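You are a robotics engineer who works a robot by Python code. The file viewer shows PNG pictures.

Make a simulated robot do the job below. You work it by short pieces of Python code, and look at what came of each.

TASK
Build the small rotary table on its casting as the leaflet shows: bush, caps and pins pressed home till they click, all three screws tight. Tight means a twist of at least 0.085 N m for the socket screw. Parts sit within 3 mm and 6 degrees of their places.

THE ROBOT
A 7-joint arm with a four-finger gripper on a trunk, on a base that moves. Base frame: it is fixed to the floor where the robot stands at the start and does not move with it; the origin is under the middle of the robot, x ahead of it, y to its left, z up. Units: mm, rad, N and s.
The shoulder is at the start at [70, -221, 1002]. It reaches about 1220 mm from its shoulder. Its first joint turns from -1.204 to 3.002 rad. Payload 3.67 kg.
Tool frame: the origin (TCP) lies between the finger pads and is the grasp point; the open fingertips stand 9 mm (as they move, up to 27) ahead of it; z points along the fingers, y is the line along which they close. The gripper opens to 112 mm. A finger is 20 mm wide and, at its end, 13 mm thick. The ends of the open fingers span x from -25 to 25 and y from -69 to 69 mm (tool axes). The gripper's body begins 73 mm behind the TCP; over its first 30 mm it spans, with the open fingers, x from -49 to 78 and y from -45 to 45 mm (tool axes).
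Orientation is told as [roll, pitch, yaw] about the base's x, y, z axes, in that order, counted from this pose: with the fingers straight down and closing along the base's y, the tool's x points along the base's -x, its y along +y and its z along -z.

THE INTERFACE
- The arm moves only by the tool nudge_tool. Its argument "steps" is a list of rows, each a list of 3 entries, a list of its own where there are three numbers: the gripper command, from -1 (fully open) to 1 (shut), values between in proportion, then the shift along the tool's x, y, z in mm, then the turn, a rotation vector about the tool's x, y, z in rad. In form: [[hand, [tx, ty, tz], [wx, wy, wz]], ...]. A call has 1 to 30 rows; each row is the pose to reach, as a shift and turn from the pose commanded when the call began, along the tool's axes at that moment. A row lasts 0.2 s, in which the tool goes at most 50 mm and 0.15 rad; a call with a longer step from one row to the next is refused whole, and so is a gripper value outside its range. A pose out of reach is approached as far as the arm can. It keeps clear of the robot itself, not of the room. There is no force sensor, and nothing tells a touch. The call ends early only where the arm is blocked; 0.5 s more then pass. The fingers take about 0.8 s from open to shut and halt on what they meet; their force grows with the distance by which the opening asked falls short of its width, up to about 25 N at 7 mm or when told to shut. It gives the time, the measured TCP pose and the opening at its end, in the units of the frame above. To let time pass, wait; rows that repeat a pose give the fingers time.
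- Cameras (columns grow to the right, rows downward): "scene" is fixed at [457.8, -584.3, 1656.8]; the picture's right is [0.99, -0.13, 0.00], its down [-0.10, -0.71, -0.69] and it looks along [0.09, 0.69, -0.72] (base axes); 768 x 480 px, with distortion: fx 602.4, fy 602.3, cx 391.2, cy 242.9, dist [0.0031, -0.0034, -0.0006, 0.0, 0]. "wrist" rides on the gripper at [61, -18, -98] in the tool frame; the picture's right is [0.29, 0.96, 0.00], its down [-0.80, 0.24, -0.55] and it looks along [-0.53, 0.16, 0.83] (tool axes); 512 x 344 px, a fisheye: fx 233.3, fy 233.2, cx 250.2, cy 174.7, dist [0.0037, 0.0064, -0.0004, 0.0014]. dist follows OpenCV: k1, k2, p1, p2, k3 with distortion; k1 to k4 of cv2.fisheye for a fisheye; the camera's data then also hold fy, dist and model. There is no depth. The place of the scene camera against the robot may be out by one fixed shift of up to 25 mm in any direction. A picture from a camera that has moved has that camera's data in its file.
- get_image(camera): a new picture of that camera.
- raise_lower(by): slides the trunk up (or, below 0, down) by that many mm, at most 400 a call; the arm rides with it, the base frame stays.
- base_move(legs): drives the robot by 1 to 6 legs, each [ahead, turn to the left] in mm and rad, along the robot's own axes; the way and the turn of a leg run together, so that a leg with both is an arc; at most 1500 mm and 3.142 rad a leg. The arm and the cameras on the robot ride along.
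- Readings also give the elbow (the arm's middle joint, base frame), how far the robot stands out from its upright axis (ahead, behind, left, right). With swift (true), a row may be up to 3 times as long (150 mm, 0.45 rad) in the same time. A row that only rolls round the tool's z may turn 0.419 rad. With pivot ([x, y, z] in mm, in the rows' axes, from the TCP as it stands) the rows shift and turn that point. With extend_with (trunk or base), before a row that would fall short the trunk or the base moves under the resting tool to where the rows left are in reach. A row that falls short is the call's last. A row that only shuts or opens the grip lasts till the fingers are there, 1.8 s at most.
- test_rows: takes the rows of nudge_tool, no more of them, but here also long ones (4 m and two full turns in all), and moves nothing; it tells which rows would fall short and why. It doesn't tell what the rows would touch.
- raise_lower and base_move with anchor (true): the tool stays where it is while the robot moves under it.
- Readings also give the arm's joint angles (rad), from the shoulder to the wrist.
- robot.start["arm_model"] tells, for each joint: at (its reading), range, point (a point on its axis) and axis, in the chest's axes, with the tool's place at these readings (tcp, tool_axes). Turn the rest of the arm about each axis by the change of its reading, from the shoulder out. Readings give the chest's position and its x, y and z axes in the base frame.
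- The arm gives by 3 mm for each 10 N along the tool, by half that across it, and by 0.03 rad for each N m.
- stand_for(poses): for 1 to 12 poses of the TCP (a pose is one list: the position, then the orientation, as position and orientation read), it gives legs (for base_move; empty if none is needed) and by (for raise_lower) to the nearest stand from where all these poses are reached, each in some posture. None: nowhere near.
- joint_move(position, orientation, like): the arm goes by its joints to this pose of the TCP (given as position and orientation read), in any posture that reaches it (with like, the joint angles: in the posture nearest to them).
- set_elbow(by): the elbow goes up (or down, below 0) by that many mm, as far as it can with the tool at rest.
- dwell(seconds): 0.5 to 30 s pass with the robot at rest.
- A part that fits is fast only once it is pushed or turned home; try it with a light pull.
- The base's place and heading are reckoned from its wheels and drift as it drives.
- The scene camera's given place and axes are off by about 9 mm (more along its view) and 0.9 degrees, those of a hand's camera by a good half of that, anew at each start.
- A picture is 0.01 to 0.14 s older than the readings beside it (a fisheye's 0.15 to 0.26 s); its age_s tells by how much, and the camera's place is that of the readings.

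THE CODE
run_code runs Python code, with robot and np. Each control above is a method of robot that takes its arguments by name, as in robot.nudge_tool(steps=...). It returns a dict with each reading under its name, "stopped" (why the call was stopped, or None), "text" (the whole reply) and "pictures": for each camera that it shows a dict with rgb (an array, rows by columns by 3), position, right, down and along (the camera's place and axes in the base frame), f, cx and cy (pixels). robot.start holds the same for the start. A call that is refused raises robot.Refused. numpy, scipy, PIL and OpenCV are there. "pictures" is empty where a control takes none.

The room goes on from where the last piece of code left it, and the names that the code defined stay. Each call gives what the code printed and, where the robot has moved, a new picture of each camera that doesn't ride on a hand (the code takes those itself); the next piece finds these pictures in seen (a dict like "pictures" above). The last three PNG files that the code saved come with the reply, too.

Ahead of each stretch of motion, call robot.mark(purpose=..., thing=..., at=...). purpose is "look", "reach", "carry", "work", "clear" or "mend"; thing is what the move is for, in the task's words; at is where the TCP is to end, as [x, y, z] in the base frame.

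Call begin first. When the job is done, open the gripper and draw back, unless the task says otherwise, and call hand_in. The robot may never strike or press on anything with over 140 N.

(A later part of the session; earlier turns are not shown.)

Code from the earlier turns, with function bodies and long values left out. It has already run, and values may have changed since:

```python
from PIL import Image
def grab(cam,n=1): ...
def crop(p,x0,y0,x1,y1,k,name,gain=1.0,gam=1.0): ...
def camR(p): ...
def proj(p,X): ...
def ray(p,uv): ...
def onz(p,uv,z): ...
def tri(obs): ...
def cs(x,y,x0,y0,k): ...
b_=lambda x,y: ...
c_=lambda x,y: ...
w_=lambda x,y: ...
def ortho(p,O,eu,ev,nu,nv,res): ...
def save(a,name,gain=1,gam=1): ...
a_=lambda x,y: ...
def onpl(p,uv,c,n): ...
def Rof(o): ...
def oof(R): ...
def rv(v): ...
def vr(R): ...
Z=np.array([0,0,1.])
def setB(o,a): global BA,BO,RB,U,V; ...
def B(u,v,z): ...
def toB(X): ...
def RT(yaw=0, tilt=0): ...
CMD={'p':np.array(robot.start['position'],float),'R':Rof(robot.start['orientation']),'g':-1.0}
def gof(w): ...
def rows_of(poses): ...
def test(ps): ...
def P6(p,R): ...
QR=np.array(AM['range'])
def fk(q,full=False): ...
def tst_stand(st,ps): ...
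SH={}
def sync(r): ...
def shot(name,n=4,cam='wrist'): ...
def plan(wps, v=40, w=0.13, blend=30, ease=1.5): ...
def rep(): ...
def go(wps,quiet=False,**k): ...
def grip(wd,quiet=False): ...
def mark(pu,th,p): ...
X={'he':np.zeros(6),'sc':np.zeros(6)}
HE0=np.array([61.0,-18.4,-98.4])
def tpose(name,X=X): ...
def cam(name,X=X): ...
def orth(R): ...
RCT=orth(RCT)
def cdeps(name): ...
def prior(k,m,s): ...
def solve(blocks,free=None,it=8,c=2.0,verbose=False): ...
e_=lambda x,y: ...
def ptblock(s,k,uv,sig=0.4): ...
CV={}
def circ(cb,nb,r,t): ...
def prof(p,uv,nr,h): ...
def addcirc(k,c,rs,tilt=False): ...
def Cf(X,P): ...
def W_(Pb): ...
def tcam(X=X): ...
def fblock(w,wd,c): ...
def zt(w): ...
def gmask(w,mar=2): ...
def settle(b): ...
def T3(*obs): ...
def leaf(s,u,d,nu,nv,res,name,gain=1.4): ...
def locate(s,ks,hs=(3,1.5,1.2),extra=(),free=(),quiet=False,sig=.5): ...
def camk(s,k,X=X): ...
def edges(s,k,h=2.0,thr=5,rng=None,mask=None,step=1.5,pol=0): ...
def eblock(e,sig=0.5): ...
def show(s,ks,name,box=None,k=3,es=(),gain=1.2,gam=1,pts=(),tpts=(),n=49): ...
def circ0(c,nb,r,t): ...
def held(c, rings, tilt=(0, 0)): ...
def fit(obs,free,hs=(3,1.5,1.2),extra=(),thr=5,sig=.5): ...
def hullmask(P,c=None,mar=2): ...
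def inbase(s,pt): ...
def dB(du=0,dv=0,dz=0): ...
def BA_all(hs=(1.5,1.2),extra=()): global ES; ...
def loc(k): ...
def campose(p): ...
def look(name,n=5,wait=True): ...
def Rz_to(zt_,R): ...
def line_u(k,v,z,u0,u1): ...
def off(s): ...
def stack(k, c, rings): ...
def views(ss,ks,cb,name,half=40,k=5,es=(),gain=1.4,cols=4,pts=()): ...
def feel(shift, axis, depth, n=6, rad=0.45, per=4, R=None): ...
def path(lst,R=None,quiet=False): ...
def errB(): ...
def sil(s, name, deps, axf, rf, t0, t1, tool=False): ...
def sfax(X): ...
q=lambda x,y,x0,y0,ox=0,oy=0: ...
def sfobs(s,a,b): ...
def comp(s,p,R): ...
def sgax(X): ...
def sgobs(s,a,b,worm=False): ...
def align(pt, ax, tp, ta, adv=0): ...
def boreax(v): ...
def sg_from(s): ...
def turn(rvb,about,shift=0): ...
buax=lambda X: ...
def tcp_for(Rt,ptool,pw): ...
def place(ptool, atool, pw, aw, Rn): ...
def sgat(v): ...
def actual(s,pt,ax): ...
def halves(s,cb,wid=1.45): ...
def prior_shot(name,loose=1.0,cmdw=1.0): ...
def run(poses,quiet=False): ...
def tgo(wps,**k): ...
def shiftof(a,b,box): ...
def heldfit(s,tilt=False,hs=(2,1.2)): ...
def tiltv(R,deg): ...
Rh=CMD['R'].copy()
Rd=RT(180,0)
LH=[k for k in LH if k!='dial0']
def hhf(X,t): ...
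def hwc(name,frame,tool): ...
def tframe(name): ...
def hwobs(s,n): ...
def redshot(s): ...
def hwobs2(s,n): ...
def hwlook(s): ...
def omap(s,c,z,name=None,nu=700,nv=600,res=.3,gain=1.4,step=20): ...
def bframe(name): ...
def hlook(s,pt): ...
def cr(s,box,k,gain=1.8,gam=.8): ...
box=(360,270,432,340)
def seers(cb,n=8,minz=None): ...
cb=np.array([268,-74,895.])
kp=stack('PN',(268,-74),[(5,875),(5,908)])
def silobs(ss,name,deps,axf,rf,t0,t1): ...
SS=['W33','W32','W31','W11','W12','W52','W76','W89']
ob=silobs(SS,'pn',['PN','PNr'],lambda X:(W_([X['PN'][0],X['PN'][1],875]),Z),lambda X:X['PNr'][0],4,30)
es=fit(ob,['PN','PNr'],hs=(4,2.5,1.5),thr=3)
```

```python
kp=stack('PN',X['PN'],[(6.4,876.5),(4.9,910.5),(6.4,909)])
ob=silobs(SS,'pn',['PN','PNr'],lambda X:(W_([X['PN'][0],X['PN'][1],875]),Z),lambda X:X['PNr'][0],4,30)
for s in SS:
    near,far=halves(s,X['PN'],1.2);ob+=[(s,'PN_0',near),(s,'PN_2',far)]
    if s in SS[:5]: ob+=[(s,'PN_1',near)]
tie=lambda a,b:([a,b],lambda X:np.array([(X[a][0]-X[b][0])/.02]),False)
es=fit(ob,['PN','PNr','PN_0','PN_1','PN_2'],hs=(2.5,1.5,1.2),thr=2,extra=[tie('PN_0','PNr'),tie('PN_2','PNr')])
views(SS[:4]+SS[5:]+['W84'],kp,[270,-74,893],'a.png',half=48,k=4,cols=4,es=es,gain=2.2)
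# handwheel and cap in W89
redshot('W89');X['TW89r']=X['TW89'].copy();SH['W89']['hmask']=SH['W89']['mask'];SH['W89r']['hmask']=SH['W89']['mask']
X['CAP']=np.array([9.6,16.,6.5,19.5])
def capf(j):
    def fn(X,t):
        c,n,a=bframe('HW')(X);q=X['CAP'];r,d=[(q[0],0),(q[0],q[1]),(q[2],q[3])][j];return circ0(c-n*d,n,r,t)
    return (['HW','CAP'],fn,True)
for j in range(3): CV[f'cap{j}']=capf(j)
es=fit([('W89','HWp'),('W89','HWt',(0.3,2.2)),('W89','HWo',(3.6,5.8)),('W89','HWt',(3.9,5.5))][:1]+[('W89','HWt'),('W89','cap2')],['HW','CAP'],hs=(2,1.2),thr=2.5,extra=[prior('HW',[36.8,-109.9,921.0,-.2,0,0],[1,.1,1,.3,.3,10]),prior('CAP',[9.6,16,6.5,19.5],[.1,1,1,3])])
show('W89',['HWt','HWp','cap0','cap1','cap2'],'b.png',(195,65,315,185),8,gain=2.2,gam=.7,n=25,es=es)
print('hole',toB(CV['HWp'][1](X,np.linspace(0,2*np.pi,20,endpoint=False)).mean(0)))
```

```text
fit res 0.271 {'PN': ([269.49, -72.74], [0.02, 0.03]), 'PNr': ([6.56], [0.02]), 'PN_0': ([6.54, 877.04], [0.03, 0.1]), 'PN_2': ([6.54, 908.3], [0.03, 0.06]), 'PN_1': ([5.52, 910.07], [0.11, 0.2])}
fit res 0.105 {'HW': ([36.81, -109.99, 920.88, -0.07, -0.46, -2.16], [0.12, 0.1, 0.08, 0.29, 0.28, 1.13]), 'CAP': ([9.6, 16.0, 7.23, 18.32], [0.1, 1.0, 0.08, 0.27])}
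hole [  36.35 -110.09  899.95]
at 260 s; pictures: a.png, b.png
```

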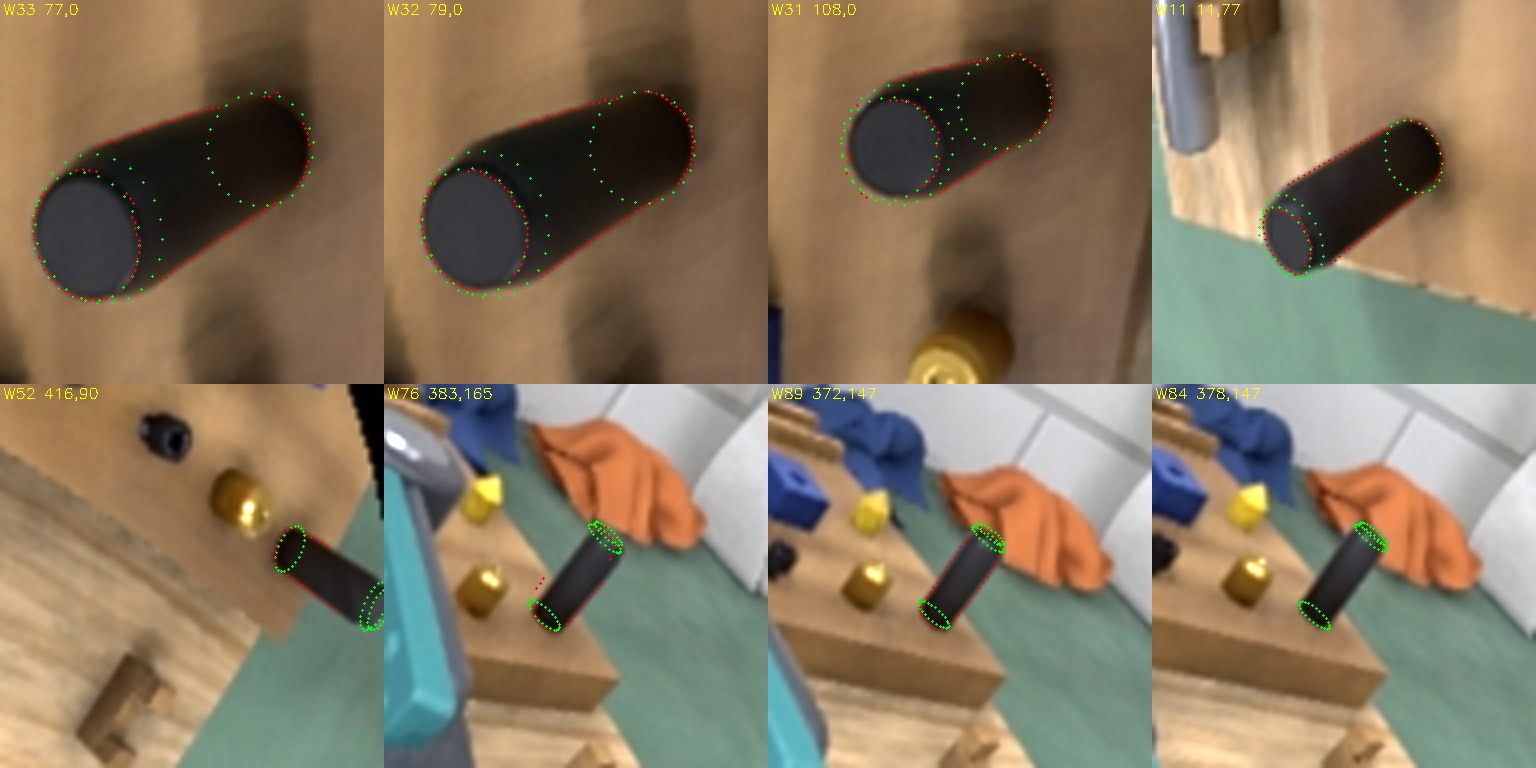

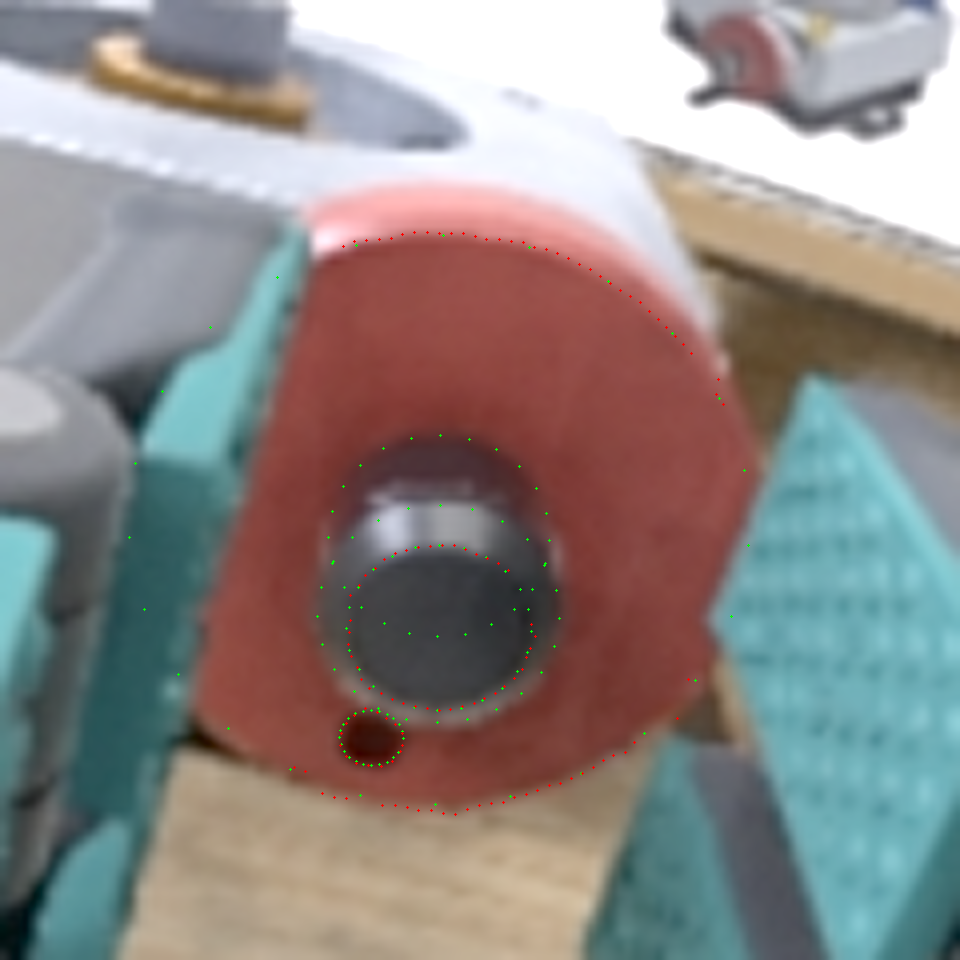

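```python
mark('reach','handle pin',B(269.5,-72.8,924))
tgo([(B(75,-178,960),tiltv(Rd,74),26),(B(215,-115,995),tiltv(Rd,22),26),(B(270.5,-74,978),Rd,26),(B(270.5,-74,946),Rd,26,22)],v=45,w=.14,blend=40)
W90=look('W90')
es=locate('W90',['c10','c20'])
X['PN0']=X['PN'].copy()
ob=silobs(['W90'],'pn',['PN','PNr'],lambda X:(W_([X['PN'][0],X['PN'][1],875]),Z),lambda X:X['PNr'][0],4,30)
near,far=halves('W90',X['PN'],1.2)
es+=fit(ob+[('W90','PN_0',near),('W90','PN_2',far),('W90','PN_1',near)],['PN'],hs=(3,1.5,1.2),thr=2)
show('W90',kp+['c10','c20'],'a.png',k=3,es=es,gain=1.6)
print('pin rel tcp',np.r_[X['PN'],910]-toB(tpose('W90')[0]))
```

```text
Traceback (most recent call last):
  File "code132", line 2, in <module>
    tgo([(B(75,-178,960),tiltv(Rd,74),26),(B(215,-115,995),tiltv(Rd,22),26),(B(270.5,-74,978),Rd,26),(B(270.5,-74,946),Rd,26,22)],v=45,w=.14,blend=40)
    ~~~^^^^^^^^^^^^^^^^^^^^^^^^^^^^^^^^^^^^^^^^^^^^^^^^^^^^^^^^^^^^^^^^^^^^^^^^^^^^^^^^^^^^^^^^^^^^^^^^^^^^^^^^^^^^^^^^^^^^^^^^^^^^^^^^^^^^^^^^^^^^^^^
  File "code88", line 15, in tgo
    if 'every row is in reach' not in t: raise RuntimeError(t)
                                         ^^^^^^^^^^^^^^^^^^^^^
RuntimeError: would fall short: row 6, 7, 8, 9, 10, 11 (row 6: joint 1, 7 at its end (1 is at the shoulder); short by 25.0 mm and 0.14 rad; another posture of the arm reaches the last pose; with extend_with the robot looks for a place from which the rows are in reach)
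at 260 s; pictures: scene
```

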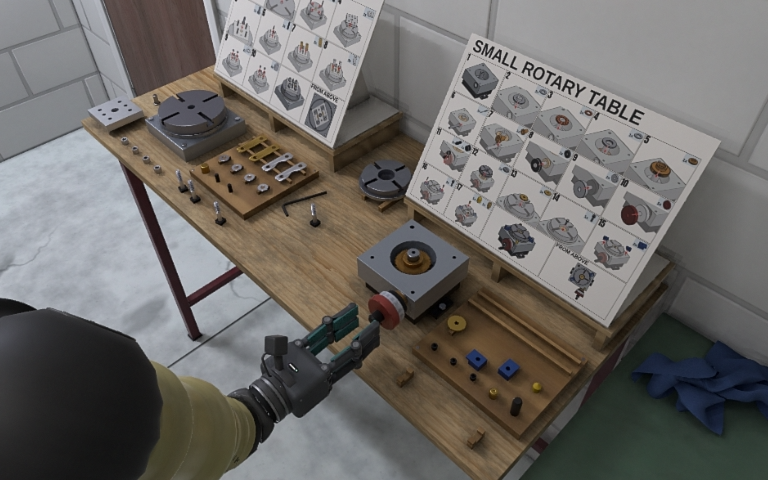

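```python
def dry(wps,**k):
    ps=plan(wps,**k);idx=np.unique(np.linspace(0,len(ps)-1,min(len(ps),30)).round().astype(int))
    return len(ps),test([ps[i][:2] for i in idx])[:230]
for y in (195,210,225,240,270):
    Ry=RT(y,0)
    print(y,dry([(B(70,-178,960),tiltv(RT(180+(y-180)*.2),72),26),(B(205,-115,995),tiltv(RT(180+(y-180)*.8),20),26),(B(270.5,-74,978),Ry,26),(B(270.5,-74,924),Ry,26,22)],v=45,w=.14,blend=40))
print(QR)
```

```text
195 (16, 'would fall short: row 7, 8, 9, 10, 11, 12 (row 7: joint 1, 7 at its end (1 is at the shoulder); short by 12.0 mm and 0.07 rad; another posture of the arm reaches the last pose; with extend_with the robot looks for a place from whi')
210 (16, 'would fall short: row 7, 8, 9, 10, 11, 12, 13, 14, 15 (row 7: joint 1, 7 at its end (1 is at the shoulder); short by 7.0 mm and 0.052 rad; another posture of the arm reaches the last pose; with extend_with the robot looks for a pl')
225 (17, 'would fall short: row 8, 9, 10, 11, 12, 13, 14, 15, 16, 17 (row 8: joint 1, 7 at its end (1 is at the shoulder); short by 11.0 mm and 0.07 rad; another posture of the arm reaches the last pose; with extend_with the robot looks for')
240 (17, 'would fall short: row 8, 9, 10, 11, 12, 13, 14, 15, 16, 17 (row 8: joint 1, 7 at its end (1 is at the shoulder); short by 6.0 mm and 0.035 rad; another posture of the arm reaches the last pose; with extend_with the robot looks for')
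270 (20, 'would fall short: row 10, 11, 12, 13, 14, 15, 16, 17, 18, 19, 20 (row 10: joint 7 at its end (1 is at the shoulder); short by 4.0 mm and 0.035 rad; another posture of the arm reaches the last pose; with extend_with the robot looks')
[[-1.15  2.97]
 [-0.4   2.57]
 [-2.57  2.57]
 [ 0.03  2.51]
 [-2.86  2.86]
 [-2.01  2.01]
 [-3.    3.  ]]
at 260 s; pictures: scene
```

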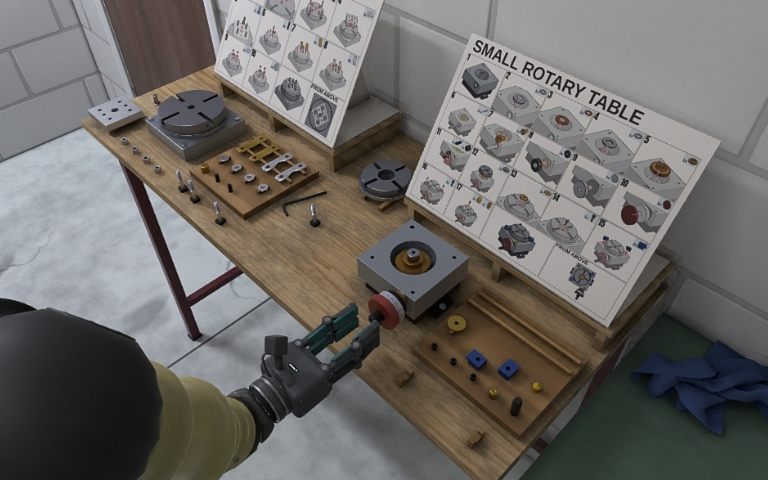

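```python
for y1,y2,y3,u1,u2 in [(180,180,180,35,90),(165,150,150,70,200),(150,135,135,70,200),(165,165,180,50,150),(150,150,165,60,180),(195,210,210,35,90),(210,250,270,35,120)]:
    print((y1,y2,y3,u1,u2),dry([(B(u1,-170,965),tiltv(RT(y1),68),26),(B(u2,-120,1000),tiltv(RT(y2),15),26),(B(270.5,-74,978),RT(y3),26),(B(270.5,-74,924),RT(y3),26,22)],v=45,w=.14,blend=40))
```

```text
(180, 180, 180, 35, 90) (17, 'every row is in reach')
(165, 150, 150, 70, 200) (16, 'would fall short: row 5, 6, 7, 8, 9, 10, 11 (row 5: joint 1, 7 at its end (1 is at the shoulder); short by 20.0 mm and 0.14 rad; another posture of the arm reaches the last pose; with extend_with the robot looks for a place from w')
(150, 135, 135, 70, 200) (17, 'would fall short: row 4, 5, 6, 7, 8, 9, 10, 11, 12, 13, 14 (row 4: joint 1, 7 at its end (1 is at the shoulder); short by 6.0 mm and 0.07 rad; another posture of the arm reaches the last pose; with extend_with the robot looks for ')
(165, 165, 180, 50, 150) (17, 'would fall short: row 5, 6, 7, 8, 9 (row 5: joint 1, 7 at its end (1 is at the shoulder); short by 6.0 mm and 0.052 rad; another posture of the arm reaches the last pose; with extend_with the robot looks for a place from which the')
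(150, 150, 165, 60, 180) (18, 'would fall short: row 5, 6, 7, 8, 9, 10, 11, 12, 13, 14, 15 (row 5: joint 1, 7 at its end (1 is at the shoulder); short by 14.0 mm and 0.14 rad; another posture of the arm reaches the last pose; with extend_with the robot looks fo')
(195, 210, 210, 35, 90) (18, 'every row is in reach')
(210, 250, 270, 35, 120) (20, 'would fall short: row 11, 12, 13, 14, 15, 16, 17, 18, 19, 20 (row 11: joint 7 at its end (1 is at the shoulder); short by 5.0 mm and 0.052 rad; another posture of the arm reaches the last pose; with extend_with the robot looks for')
at 260 s; pictures: scene
```

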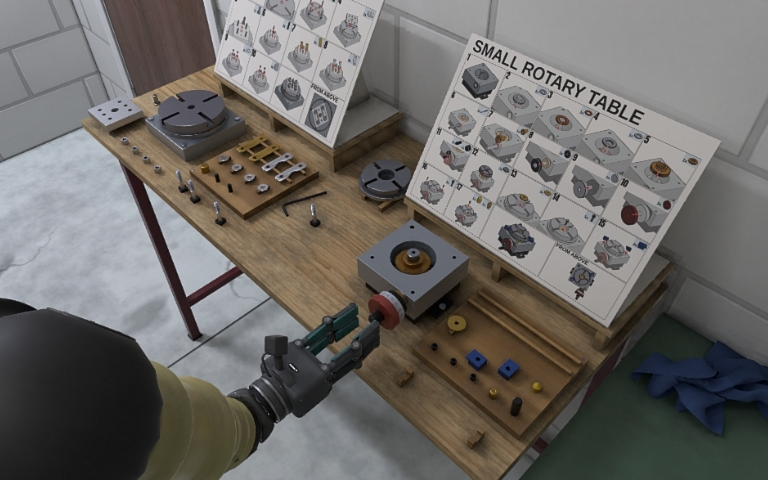

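```python
Rp=RT(195,0)
mark('reach','handle pin',B(269.5,-72.8,924))
tgo([(B(35,-170,965),tiltv(RT(188),68),26),(B(90,-120,1000),tiltv(Rp,15),26),(B(270.5,-74,978),Rp,26),(B(270.5,-74,946),Rp,26,22)],v=45,w=.14,blend=40)
W90=look('W90')
es=locate('W90',['c10','c20'])
X['PN0']=X['PN'].copy()
ob=silobs(['W90'],'pn',['PN','PNr'],lambda X:(W_([X['PN'][0],X['PN'][1],875]),Z),lambda X:X['PNr'][0],4,30)
near,far=halves('W90',X['PN'],1.2)
es+=fit(ob+[('W90','PN_0',near),('W90','PN_2',far),('W90','PN_1',near)],['PN'],hs=(3,1.5,1.2),thr=2)
show('W90',kp+['c10','c20'],'a.png',k=3,es=es,gain=1.6)
print('pin rel tcp',np.r_[X['PN'],910]-toB(tpose('W90')[0]))
```

```text
t 263.9 cmd [270.5 -74.  946. ] err [-1.51  3.    0.2 ] mrad [1. 2. 3.] open 26.6 q [ 2.52  0.76 -0.43  1.46 -0.38 -0.8   2.4 ]
W90 tcp [268.17 -71.76 947.1 ] d [-2.33  2.24  1.1 ] mrad [-0.16  3.03  4.42] sd [0.16 0.12 0.38 1.33 1.34 1.25] res 0.15268565371863918
fit res 0.358 {'PN': ([269.22, -72.38], [0.09, 0.1])}
pin rel tcp [  1.04  -0.63 -37.1 ]
at 264 s; pictures: scene, a.png
```

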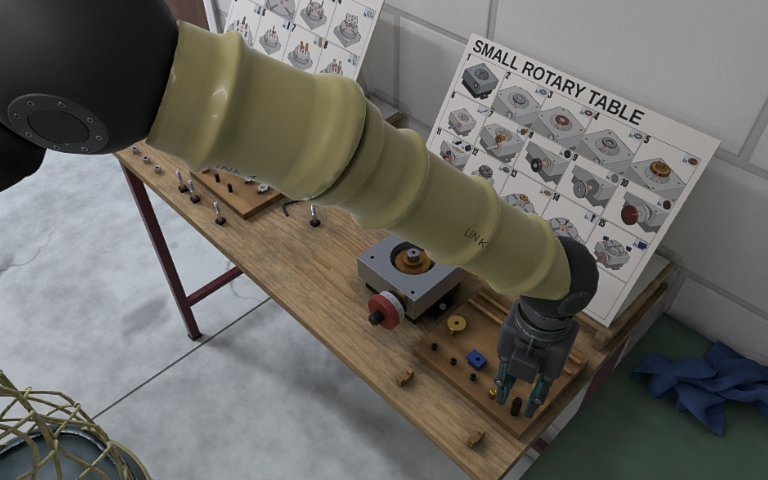

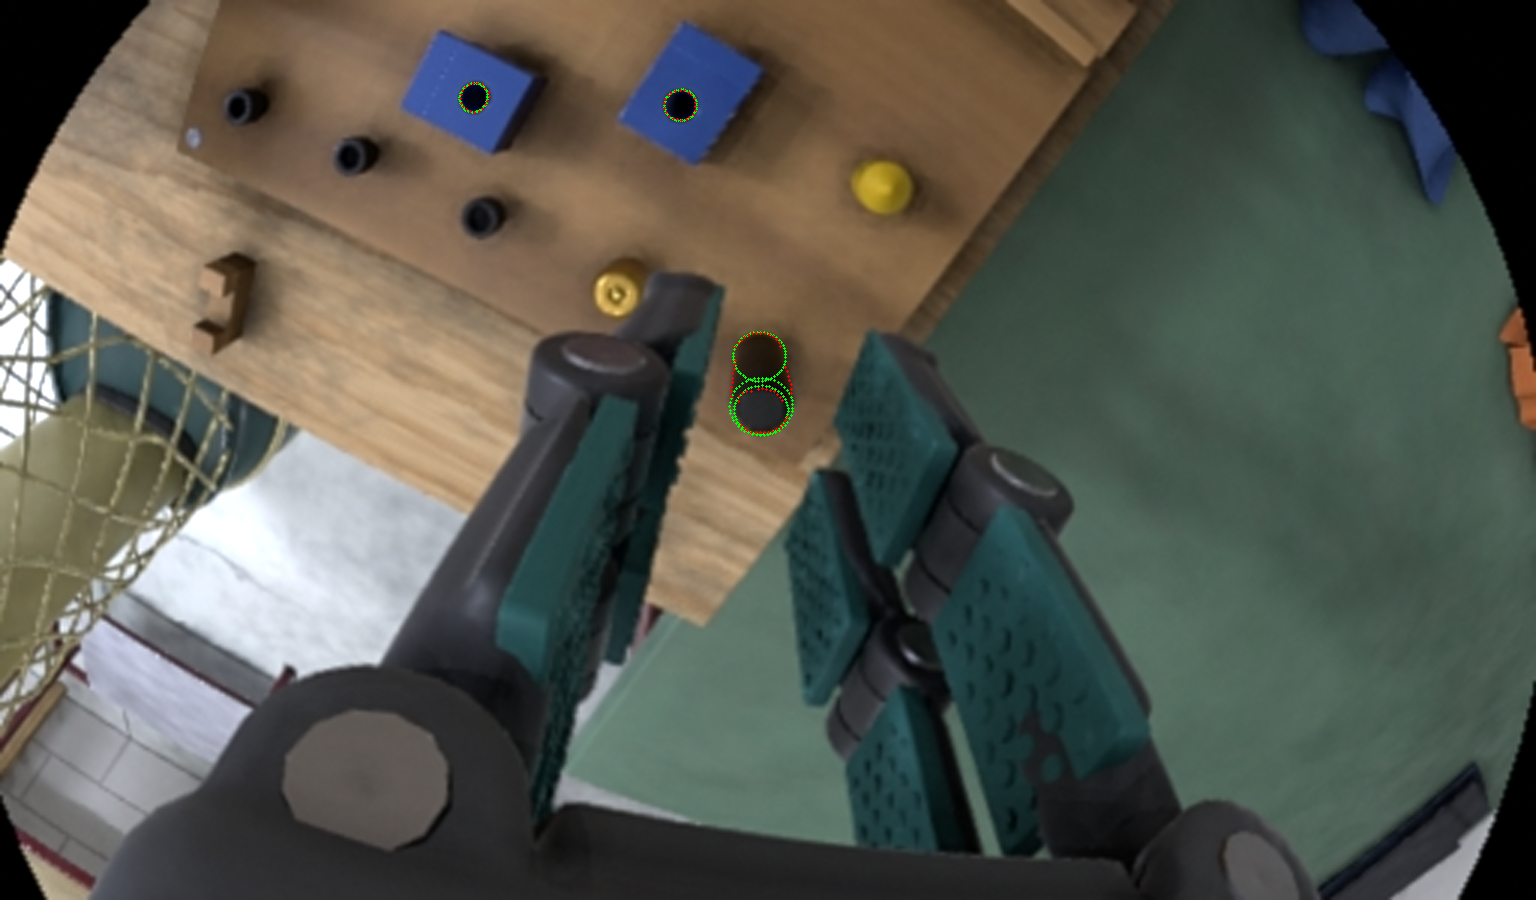

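```python
go([(dB(1.3,-.6,-22.7),Rp,26,12)],ease=1.5)
W91=look('W91')
es=locate('W91',['c10','c20'])
near,far=halves('W91',X['PN'],1.2)
es+=fit([('W91','PN_2',far),('W91','PN_1',near)],['PN'],hs=(3,1.5,1.2),thr=2)
t,R=tpose('W91');print('top in tool',R.T@(B(*X['PN'],910)-t))
es+=fit([('W91','PN_0',near)],['PN'],hs=(3,1.5,1.2),thr=2);print('bottom in tool',R.T@(B(*X['PN'],877)-t))
show('W91',kp,'a.png',(205,90,305,200),9,gain=2.2,gam=.7,n=25,es=es)
```

```text
t 266.5 cmd [271.8 -74.6 923.3] err [-2.21  2.75  0.7 ] mrad [1. 4. 3.] open 26.6 q [ 2.48  0.78 -0.42  1.44 -0.37 -0.78  2.39]
W91 tcp [272.28 -73.32 922.39] d [ 0.48  1.28 -0.91] mrad [-0.04  2.83  4.01] sd [0.13 0.09 0.31 1.33 1.35 1.2 ] res 0.15824363539276592
fit res 0.393 {'PN': ([269.63, -73.22], [0.1, 0.1])}
top in tool [ 0.79 -2.5  12.39]
fit res 0.176 {'PN': ([269.97, -72.98], [0.25, 0.18])}
bottom in tool [ 0.9  -2.02 45.39]
at 267 s; pictures: scene, a.png
```

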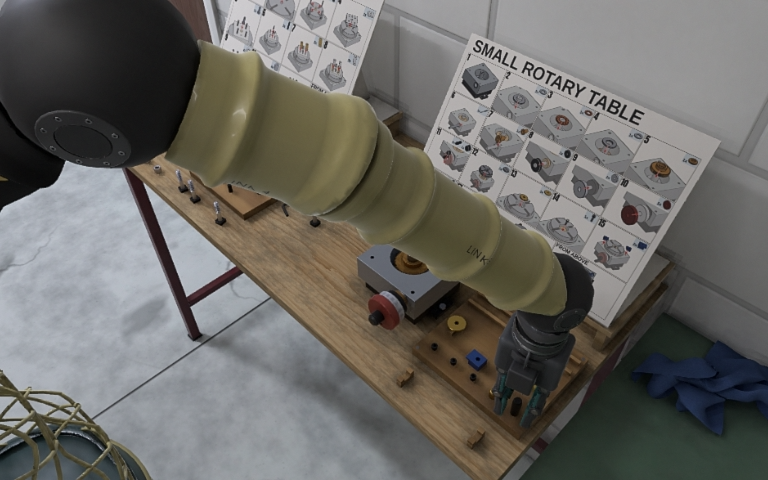

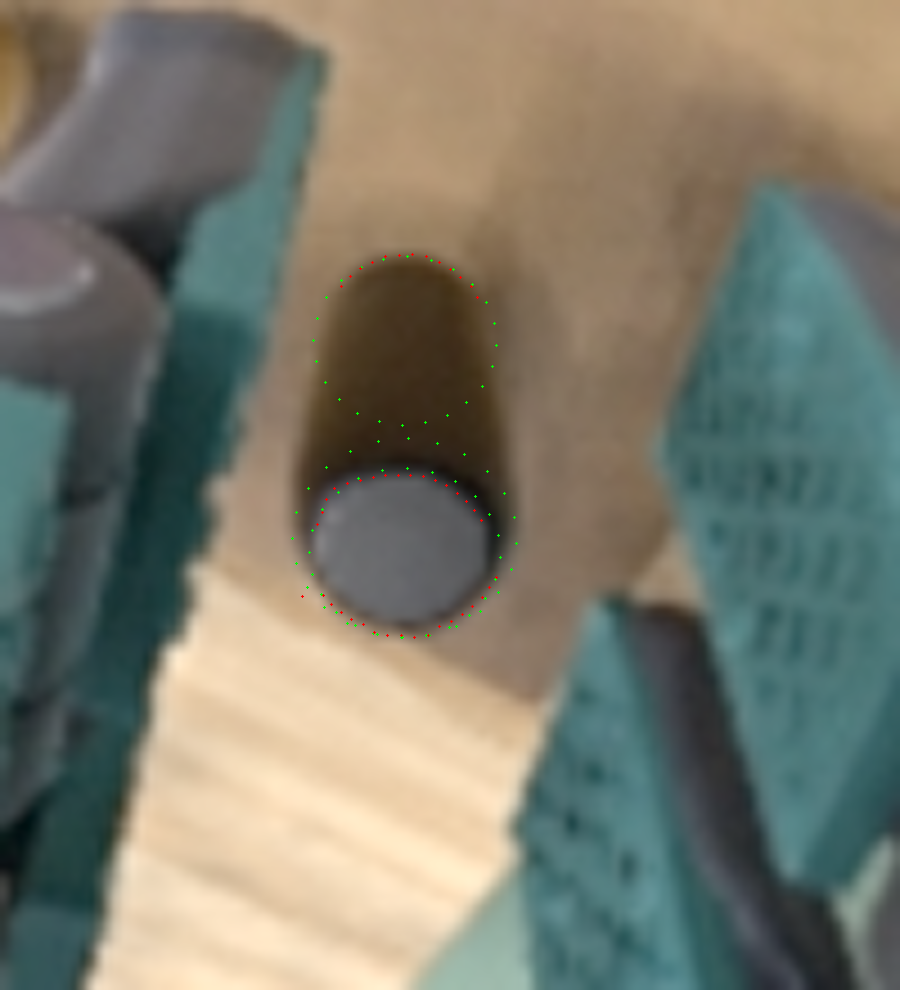

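```python
W92=look('W92',wait=False)
es=locate('W92',['c10','c20'])
es+=fit([('W92','PN_2',far),('W92','PN_1',near)],['PN'],hs=(3,1.5,1.2),thr=2)
t,R=tpose('W92');print('top in tool',R.T@(B(*X['PN'],910)-t))
show('W92',kp+['c10','c20'],'a.png',k=3,es=es,gain=1.6)
for s in ('W90','W91','W92'):
    p=SH[s];R2=orth(camR(p))@RCT.T;print(s,toB(p['tcp']),toB(p['position']-R2@HE0),p['age_s'],p['noise'])
```

```text
W92 tcp [272.28 -73.32 922.39] d [ 0.48  1.28 -0.91] mrad [-0.04  2.83  4.01] sd [0.13 0.09 0.31 1.33 1.35 1.2 ] res 0.16093003572069314
fit res 0.411 {'PN': ([269.63, -73.22], [0.1, 0.1])}
top in tool [ 0.79 -2.5  12.4 ]
W90 [268.85 -71.02 945.7 ] [269.89 -70.42 945.63] 0.202 1.8266119
W91 [270.03 -71.94 924.4 ] [270.76 -72.3  922.87] 0.201 3.8558426
W92 [270.03 -71.94 924.4 ] [270.76 -72.3  922.87] 0.201 2.8223996
at 267 s; pictures: a.png
```

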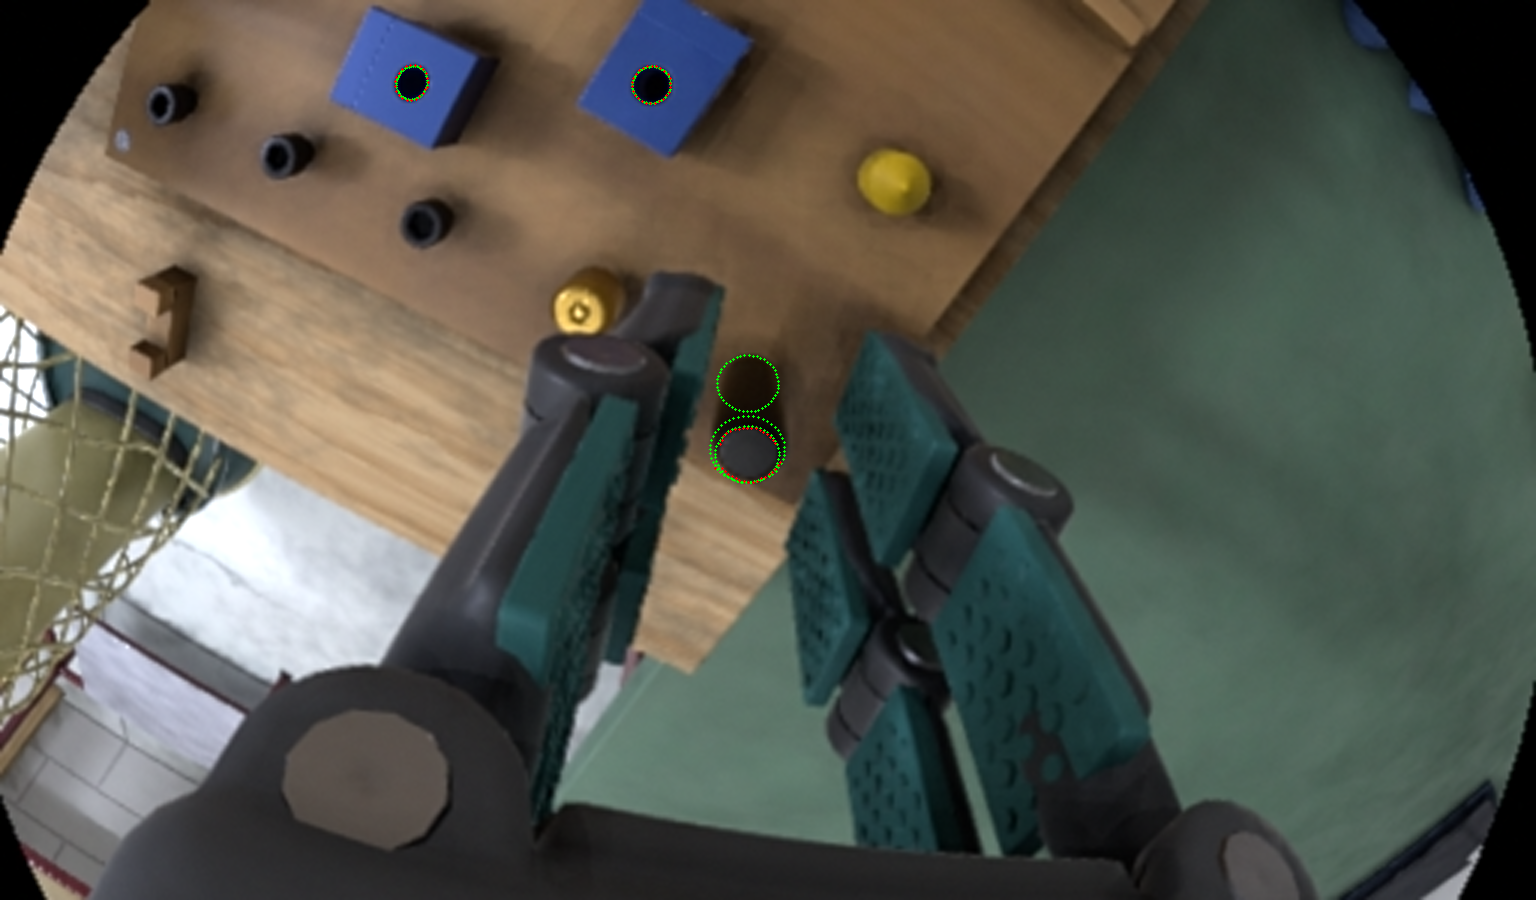

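```python
run([(dB(-1.8,0,.9),Rp,CMD['g'])],True)
grip(0)
mark('carry','handle pin',B(37,-157,900))
path([(0,0,3),(0,0,8),(0,0,15),(0,0,25)])
W93=look('W93')
kpn=held([0,-.4,13.9],[(5.3,0),(6.5,1.6),(6.5,33),(2.6,41)])
show('W93',kpn,'a.png',(205,70,305,200),8,gain=2.2,gam=.7,n=25)
S93=shot('S93',8,'scene');Image.fromarray(cr('S93',(480,355,550,435),12)).save('b.png')
```

```text
t 268.0 cmd [270.  -74.6 924.2] err [-2.44  1.29 -1.1 ] mrad [1. 4. 3.] open 8.2 q [ 2.48  0.79 -0.41  1.45 -0.38 -0.78  2.4 ]
t 269.4 cmd [270.  -74.6 949.2] err [-1.83  2.72 -1.1 ] mrad [1. 4. 3.] open 7.4 q [ 2.52  0.77 -0.44  1.45 -0.37 -0.81  2.39]
at 270 s; pictures: scene, a.png, b.png
```

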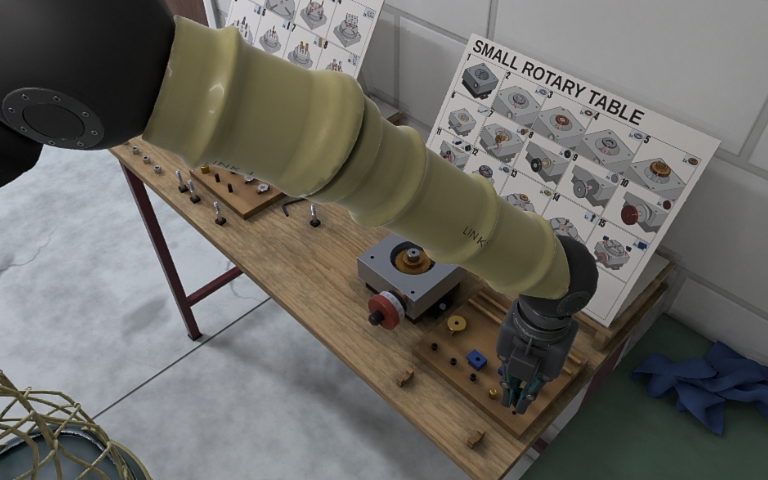

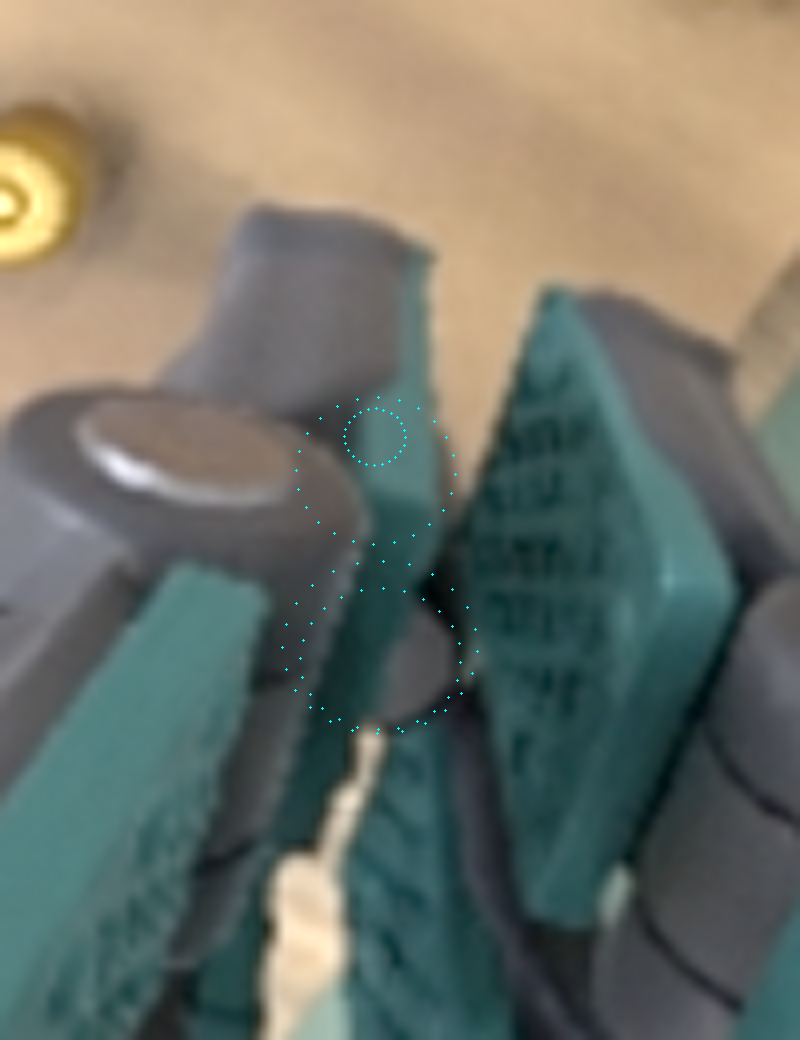

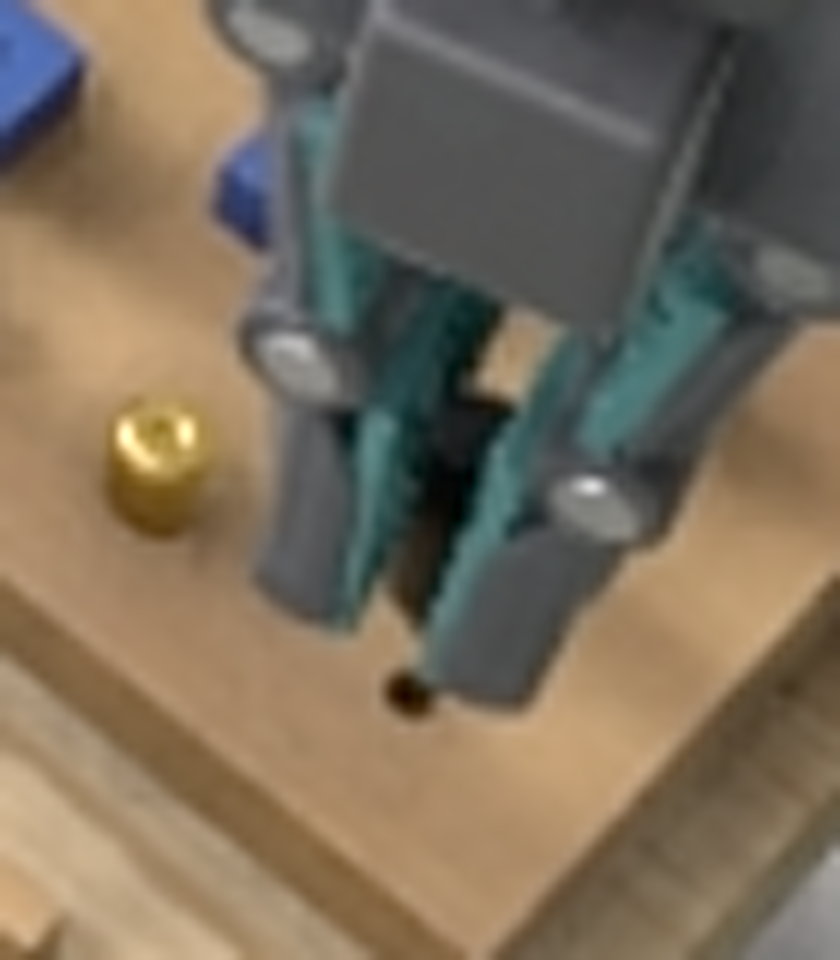

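```python
tgo([(B(266,-76,985),Rp),(B(90,-125,1008),tiltv(Rp,15)),(B(36,-196,965),tiltv(RT(188),68)),(B(37.4,-198,903),Rh),(B(37.4,-177,899.6),Rh,None,12)],v=42,w=.14,blend=30)
W94=look('W94')
SH['W94']['hmask']=SH['W94']['mask']
es=locate('W94',['eF','eL','vFL','c20','HWt'])
print('tip',inbase('W94',[0,-.4,55]))
show('W94',LH+kpn+['HWt','HWp','cap2'],'a.png',k=3,es=es,gain=1.6)
S94=shot('S94',8,'scene');Image.fromarray(cr('S94',(335,285,415,365),12)).save('b.png')
```

```text
t 274.8 cmd [  37.4 -177.   899.6] err [-1.36  0.32 -0.2 ] mrad [-7.  3.  5.] open 7.4 q [ 2.65  1.22 -0.62  2.24 -1.06  1.33  2.68]
W94 tcp [  36.26 -174.25  898.86] d [-1.14  2.75 -0.74] mrad [-4.15  4.01  7.28] sd [0.27 0.17 0.13 0.93 1.43 1.43] res 0.399768730801734
tip [  35.16 -119.26  898.74]
at 275 s; pictures: scene, a.png, b.png
```

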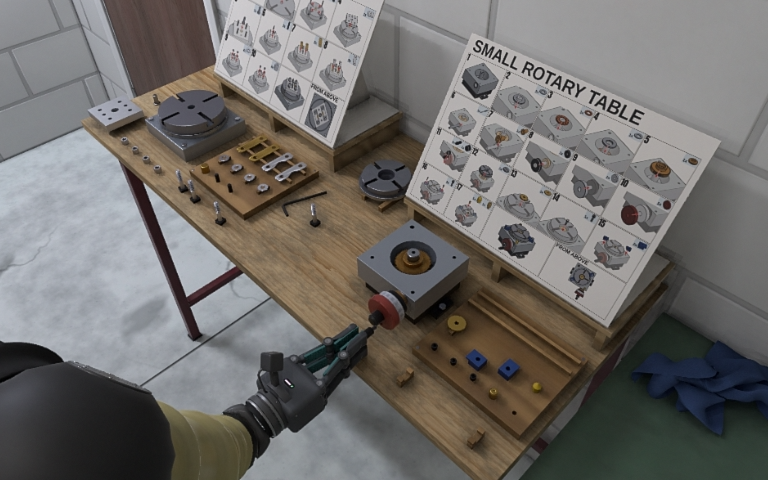

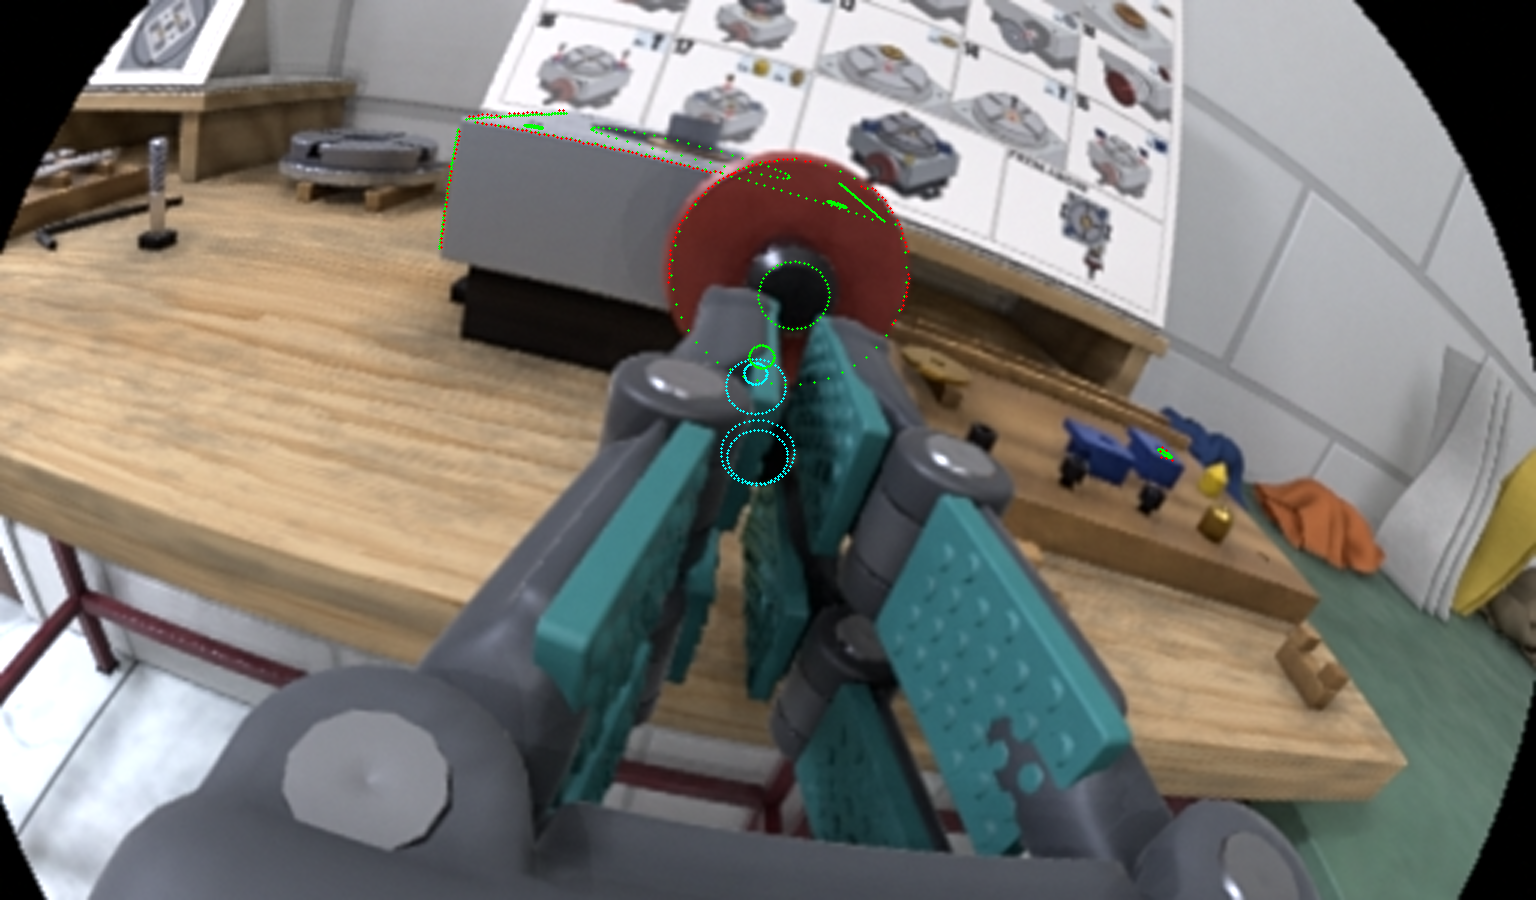

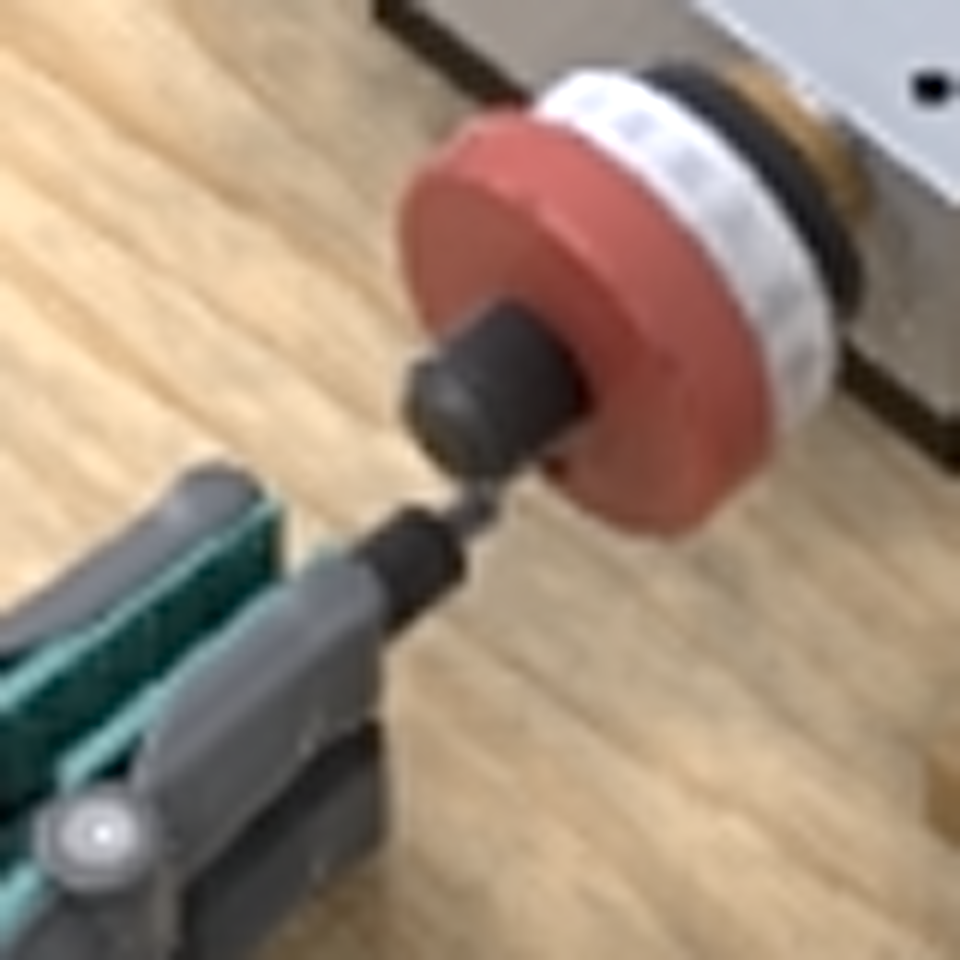

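```python
def hwloc(s,name=None):
    r=redshot(s);X.setdefault('T'+r,X['T'+s].copy());SH[r]['hmask']=SH[s]['mask'];SH[s]['hmask']=SH[s]['mask']
    cm=toB(cam(s)['position'])-X['HW'][:3]
    tt=np.linspace(0,2*np.pi,73)[:-1];P=toB(CV['HWo'][1](X,tt))-X['HW'][:3];tc=tt[np.argmax(P[:,0]*cm[0]+P[:,2]*cm[2])];d=np.hypot(cm[0],cm[2]);w=np.arccos(min(1,28.6/d))
    for h in (2.5,1.5,1.2):
        X['T'+r]=X['T'+s].copy()
        es=[edges(r,'HWo',h,1.5,rng=(tc+w+.05,tc+2*np.pi-w-.05))]+([edges(r,'HWb',h,1.5,rng=(tc-w+.05,tc+w-.05))] if w>.1 else [])
        for e in es:
            if e: e['s']=s
        es=[e for e in es if e]
        hm=SH[s]['mask']|hullmask(np.vstack([CV[k][1](X,np.linspace(0,6.28,40)) for k in ('HWo','HWb')]),cam(s),mar=3)
        e2=[e for e in [edges(s,k,h,mask=hm) for k in ('eF','vFL','c20')] if e]
        sd=solve([SH[s]['prior']]+[eblock(e,.4) for e in es]+[eblock(e,1.5) for e in e2],free=['T'+s],it=5)
    t,R=tpose(s);hole=CV['HWp'][1](X,np.linspace(0,2*np.pi,20,endpoint=False)).mean(0)
    print(s,'tcp',toB(t),'d',X['T'+s][:3]@RB,'mrad',X['T'+s][3:]@RB,'res',np.median(np.abs(np.concatenate([eblock(e,.4)[1](X) for e in es])))*.4,'hole in tool',R.T@(hole-t))
    return es+e2
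# make the handwheel's stored pose consistent with this same method in W89, where the hole was seen
r='W89r'
es=fit([(r,'HWo'),('W89','HWp')][1:],['HW'],hs=(1.2,),thr=2.5,extra=[prior('HW',X['HW'],[.01,.01,.01,.01,.01,10])])
T89=X['TW89'].copy();es89=hwloc('W89')
es=fit([('W89','HWp')],['HW'],hs=(1.5,1.2),thr=2.5,extra=[prior('HW',X['HW'],[.01,.01,.01,.01,.01,10])])
e=edges('W89','HWp',1.2,2.5);print('hole radial res',np.round(eblock(e,1)[1](X)[::2],2))
es94=hwloc('W94')
show('W89',['HWo','HWb','HWp'],'a.png',(195,65,315,185),8,gain=2.2,gam=.7,n=25,es=es89+es)
show('W94',['HWo','HWb','HWp','cap2']+kpn,'b.png',(205,40,325,180),7,gain=2.4,gam=.65,n=25,es=es94)
```

```text
fit res 0.109 {'HW': ([36.81, -109.99, 920.87, -0.07, -0.46, -2.19], [0.01, 0.01, 0.01, 0.01, 0.01, 0.98])}
W89 tcp [  37.46 -165.37  926.77] d [-0.34  0.63  0.77] mrad [-1.95  5.91 -0.49] res 0.10505873708607878 hole in tool [-26.83  -0.69  55.29]
fit res 0.142 {'HW': ([36.81, -109.99, 920.87, -0.07, -0.46, -0.71], [0.01, 0.01, 0.01, 0.01, 0.01, 0.98])}
hole radial res [-0.07 -0.27 -0.18 -0.14  0.13 -0.15  0.43  0.03]
W94 tcp [  36.85 -174.76  899.16] d [-0.55  2.24 -0.44] mrad [-4.91  2.09  4.84] res 0.1536447307432973 hole in tool [ 0.97  0.46 64.67]
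at 275 s; pictures: a.png, b.png
```

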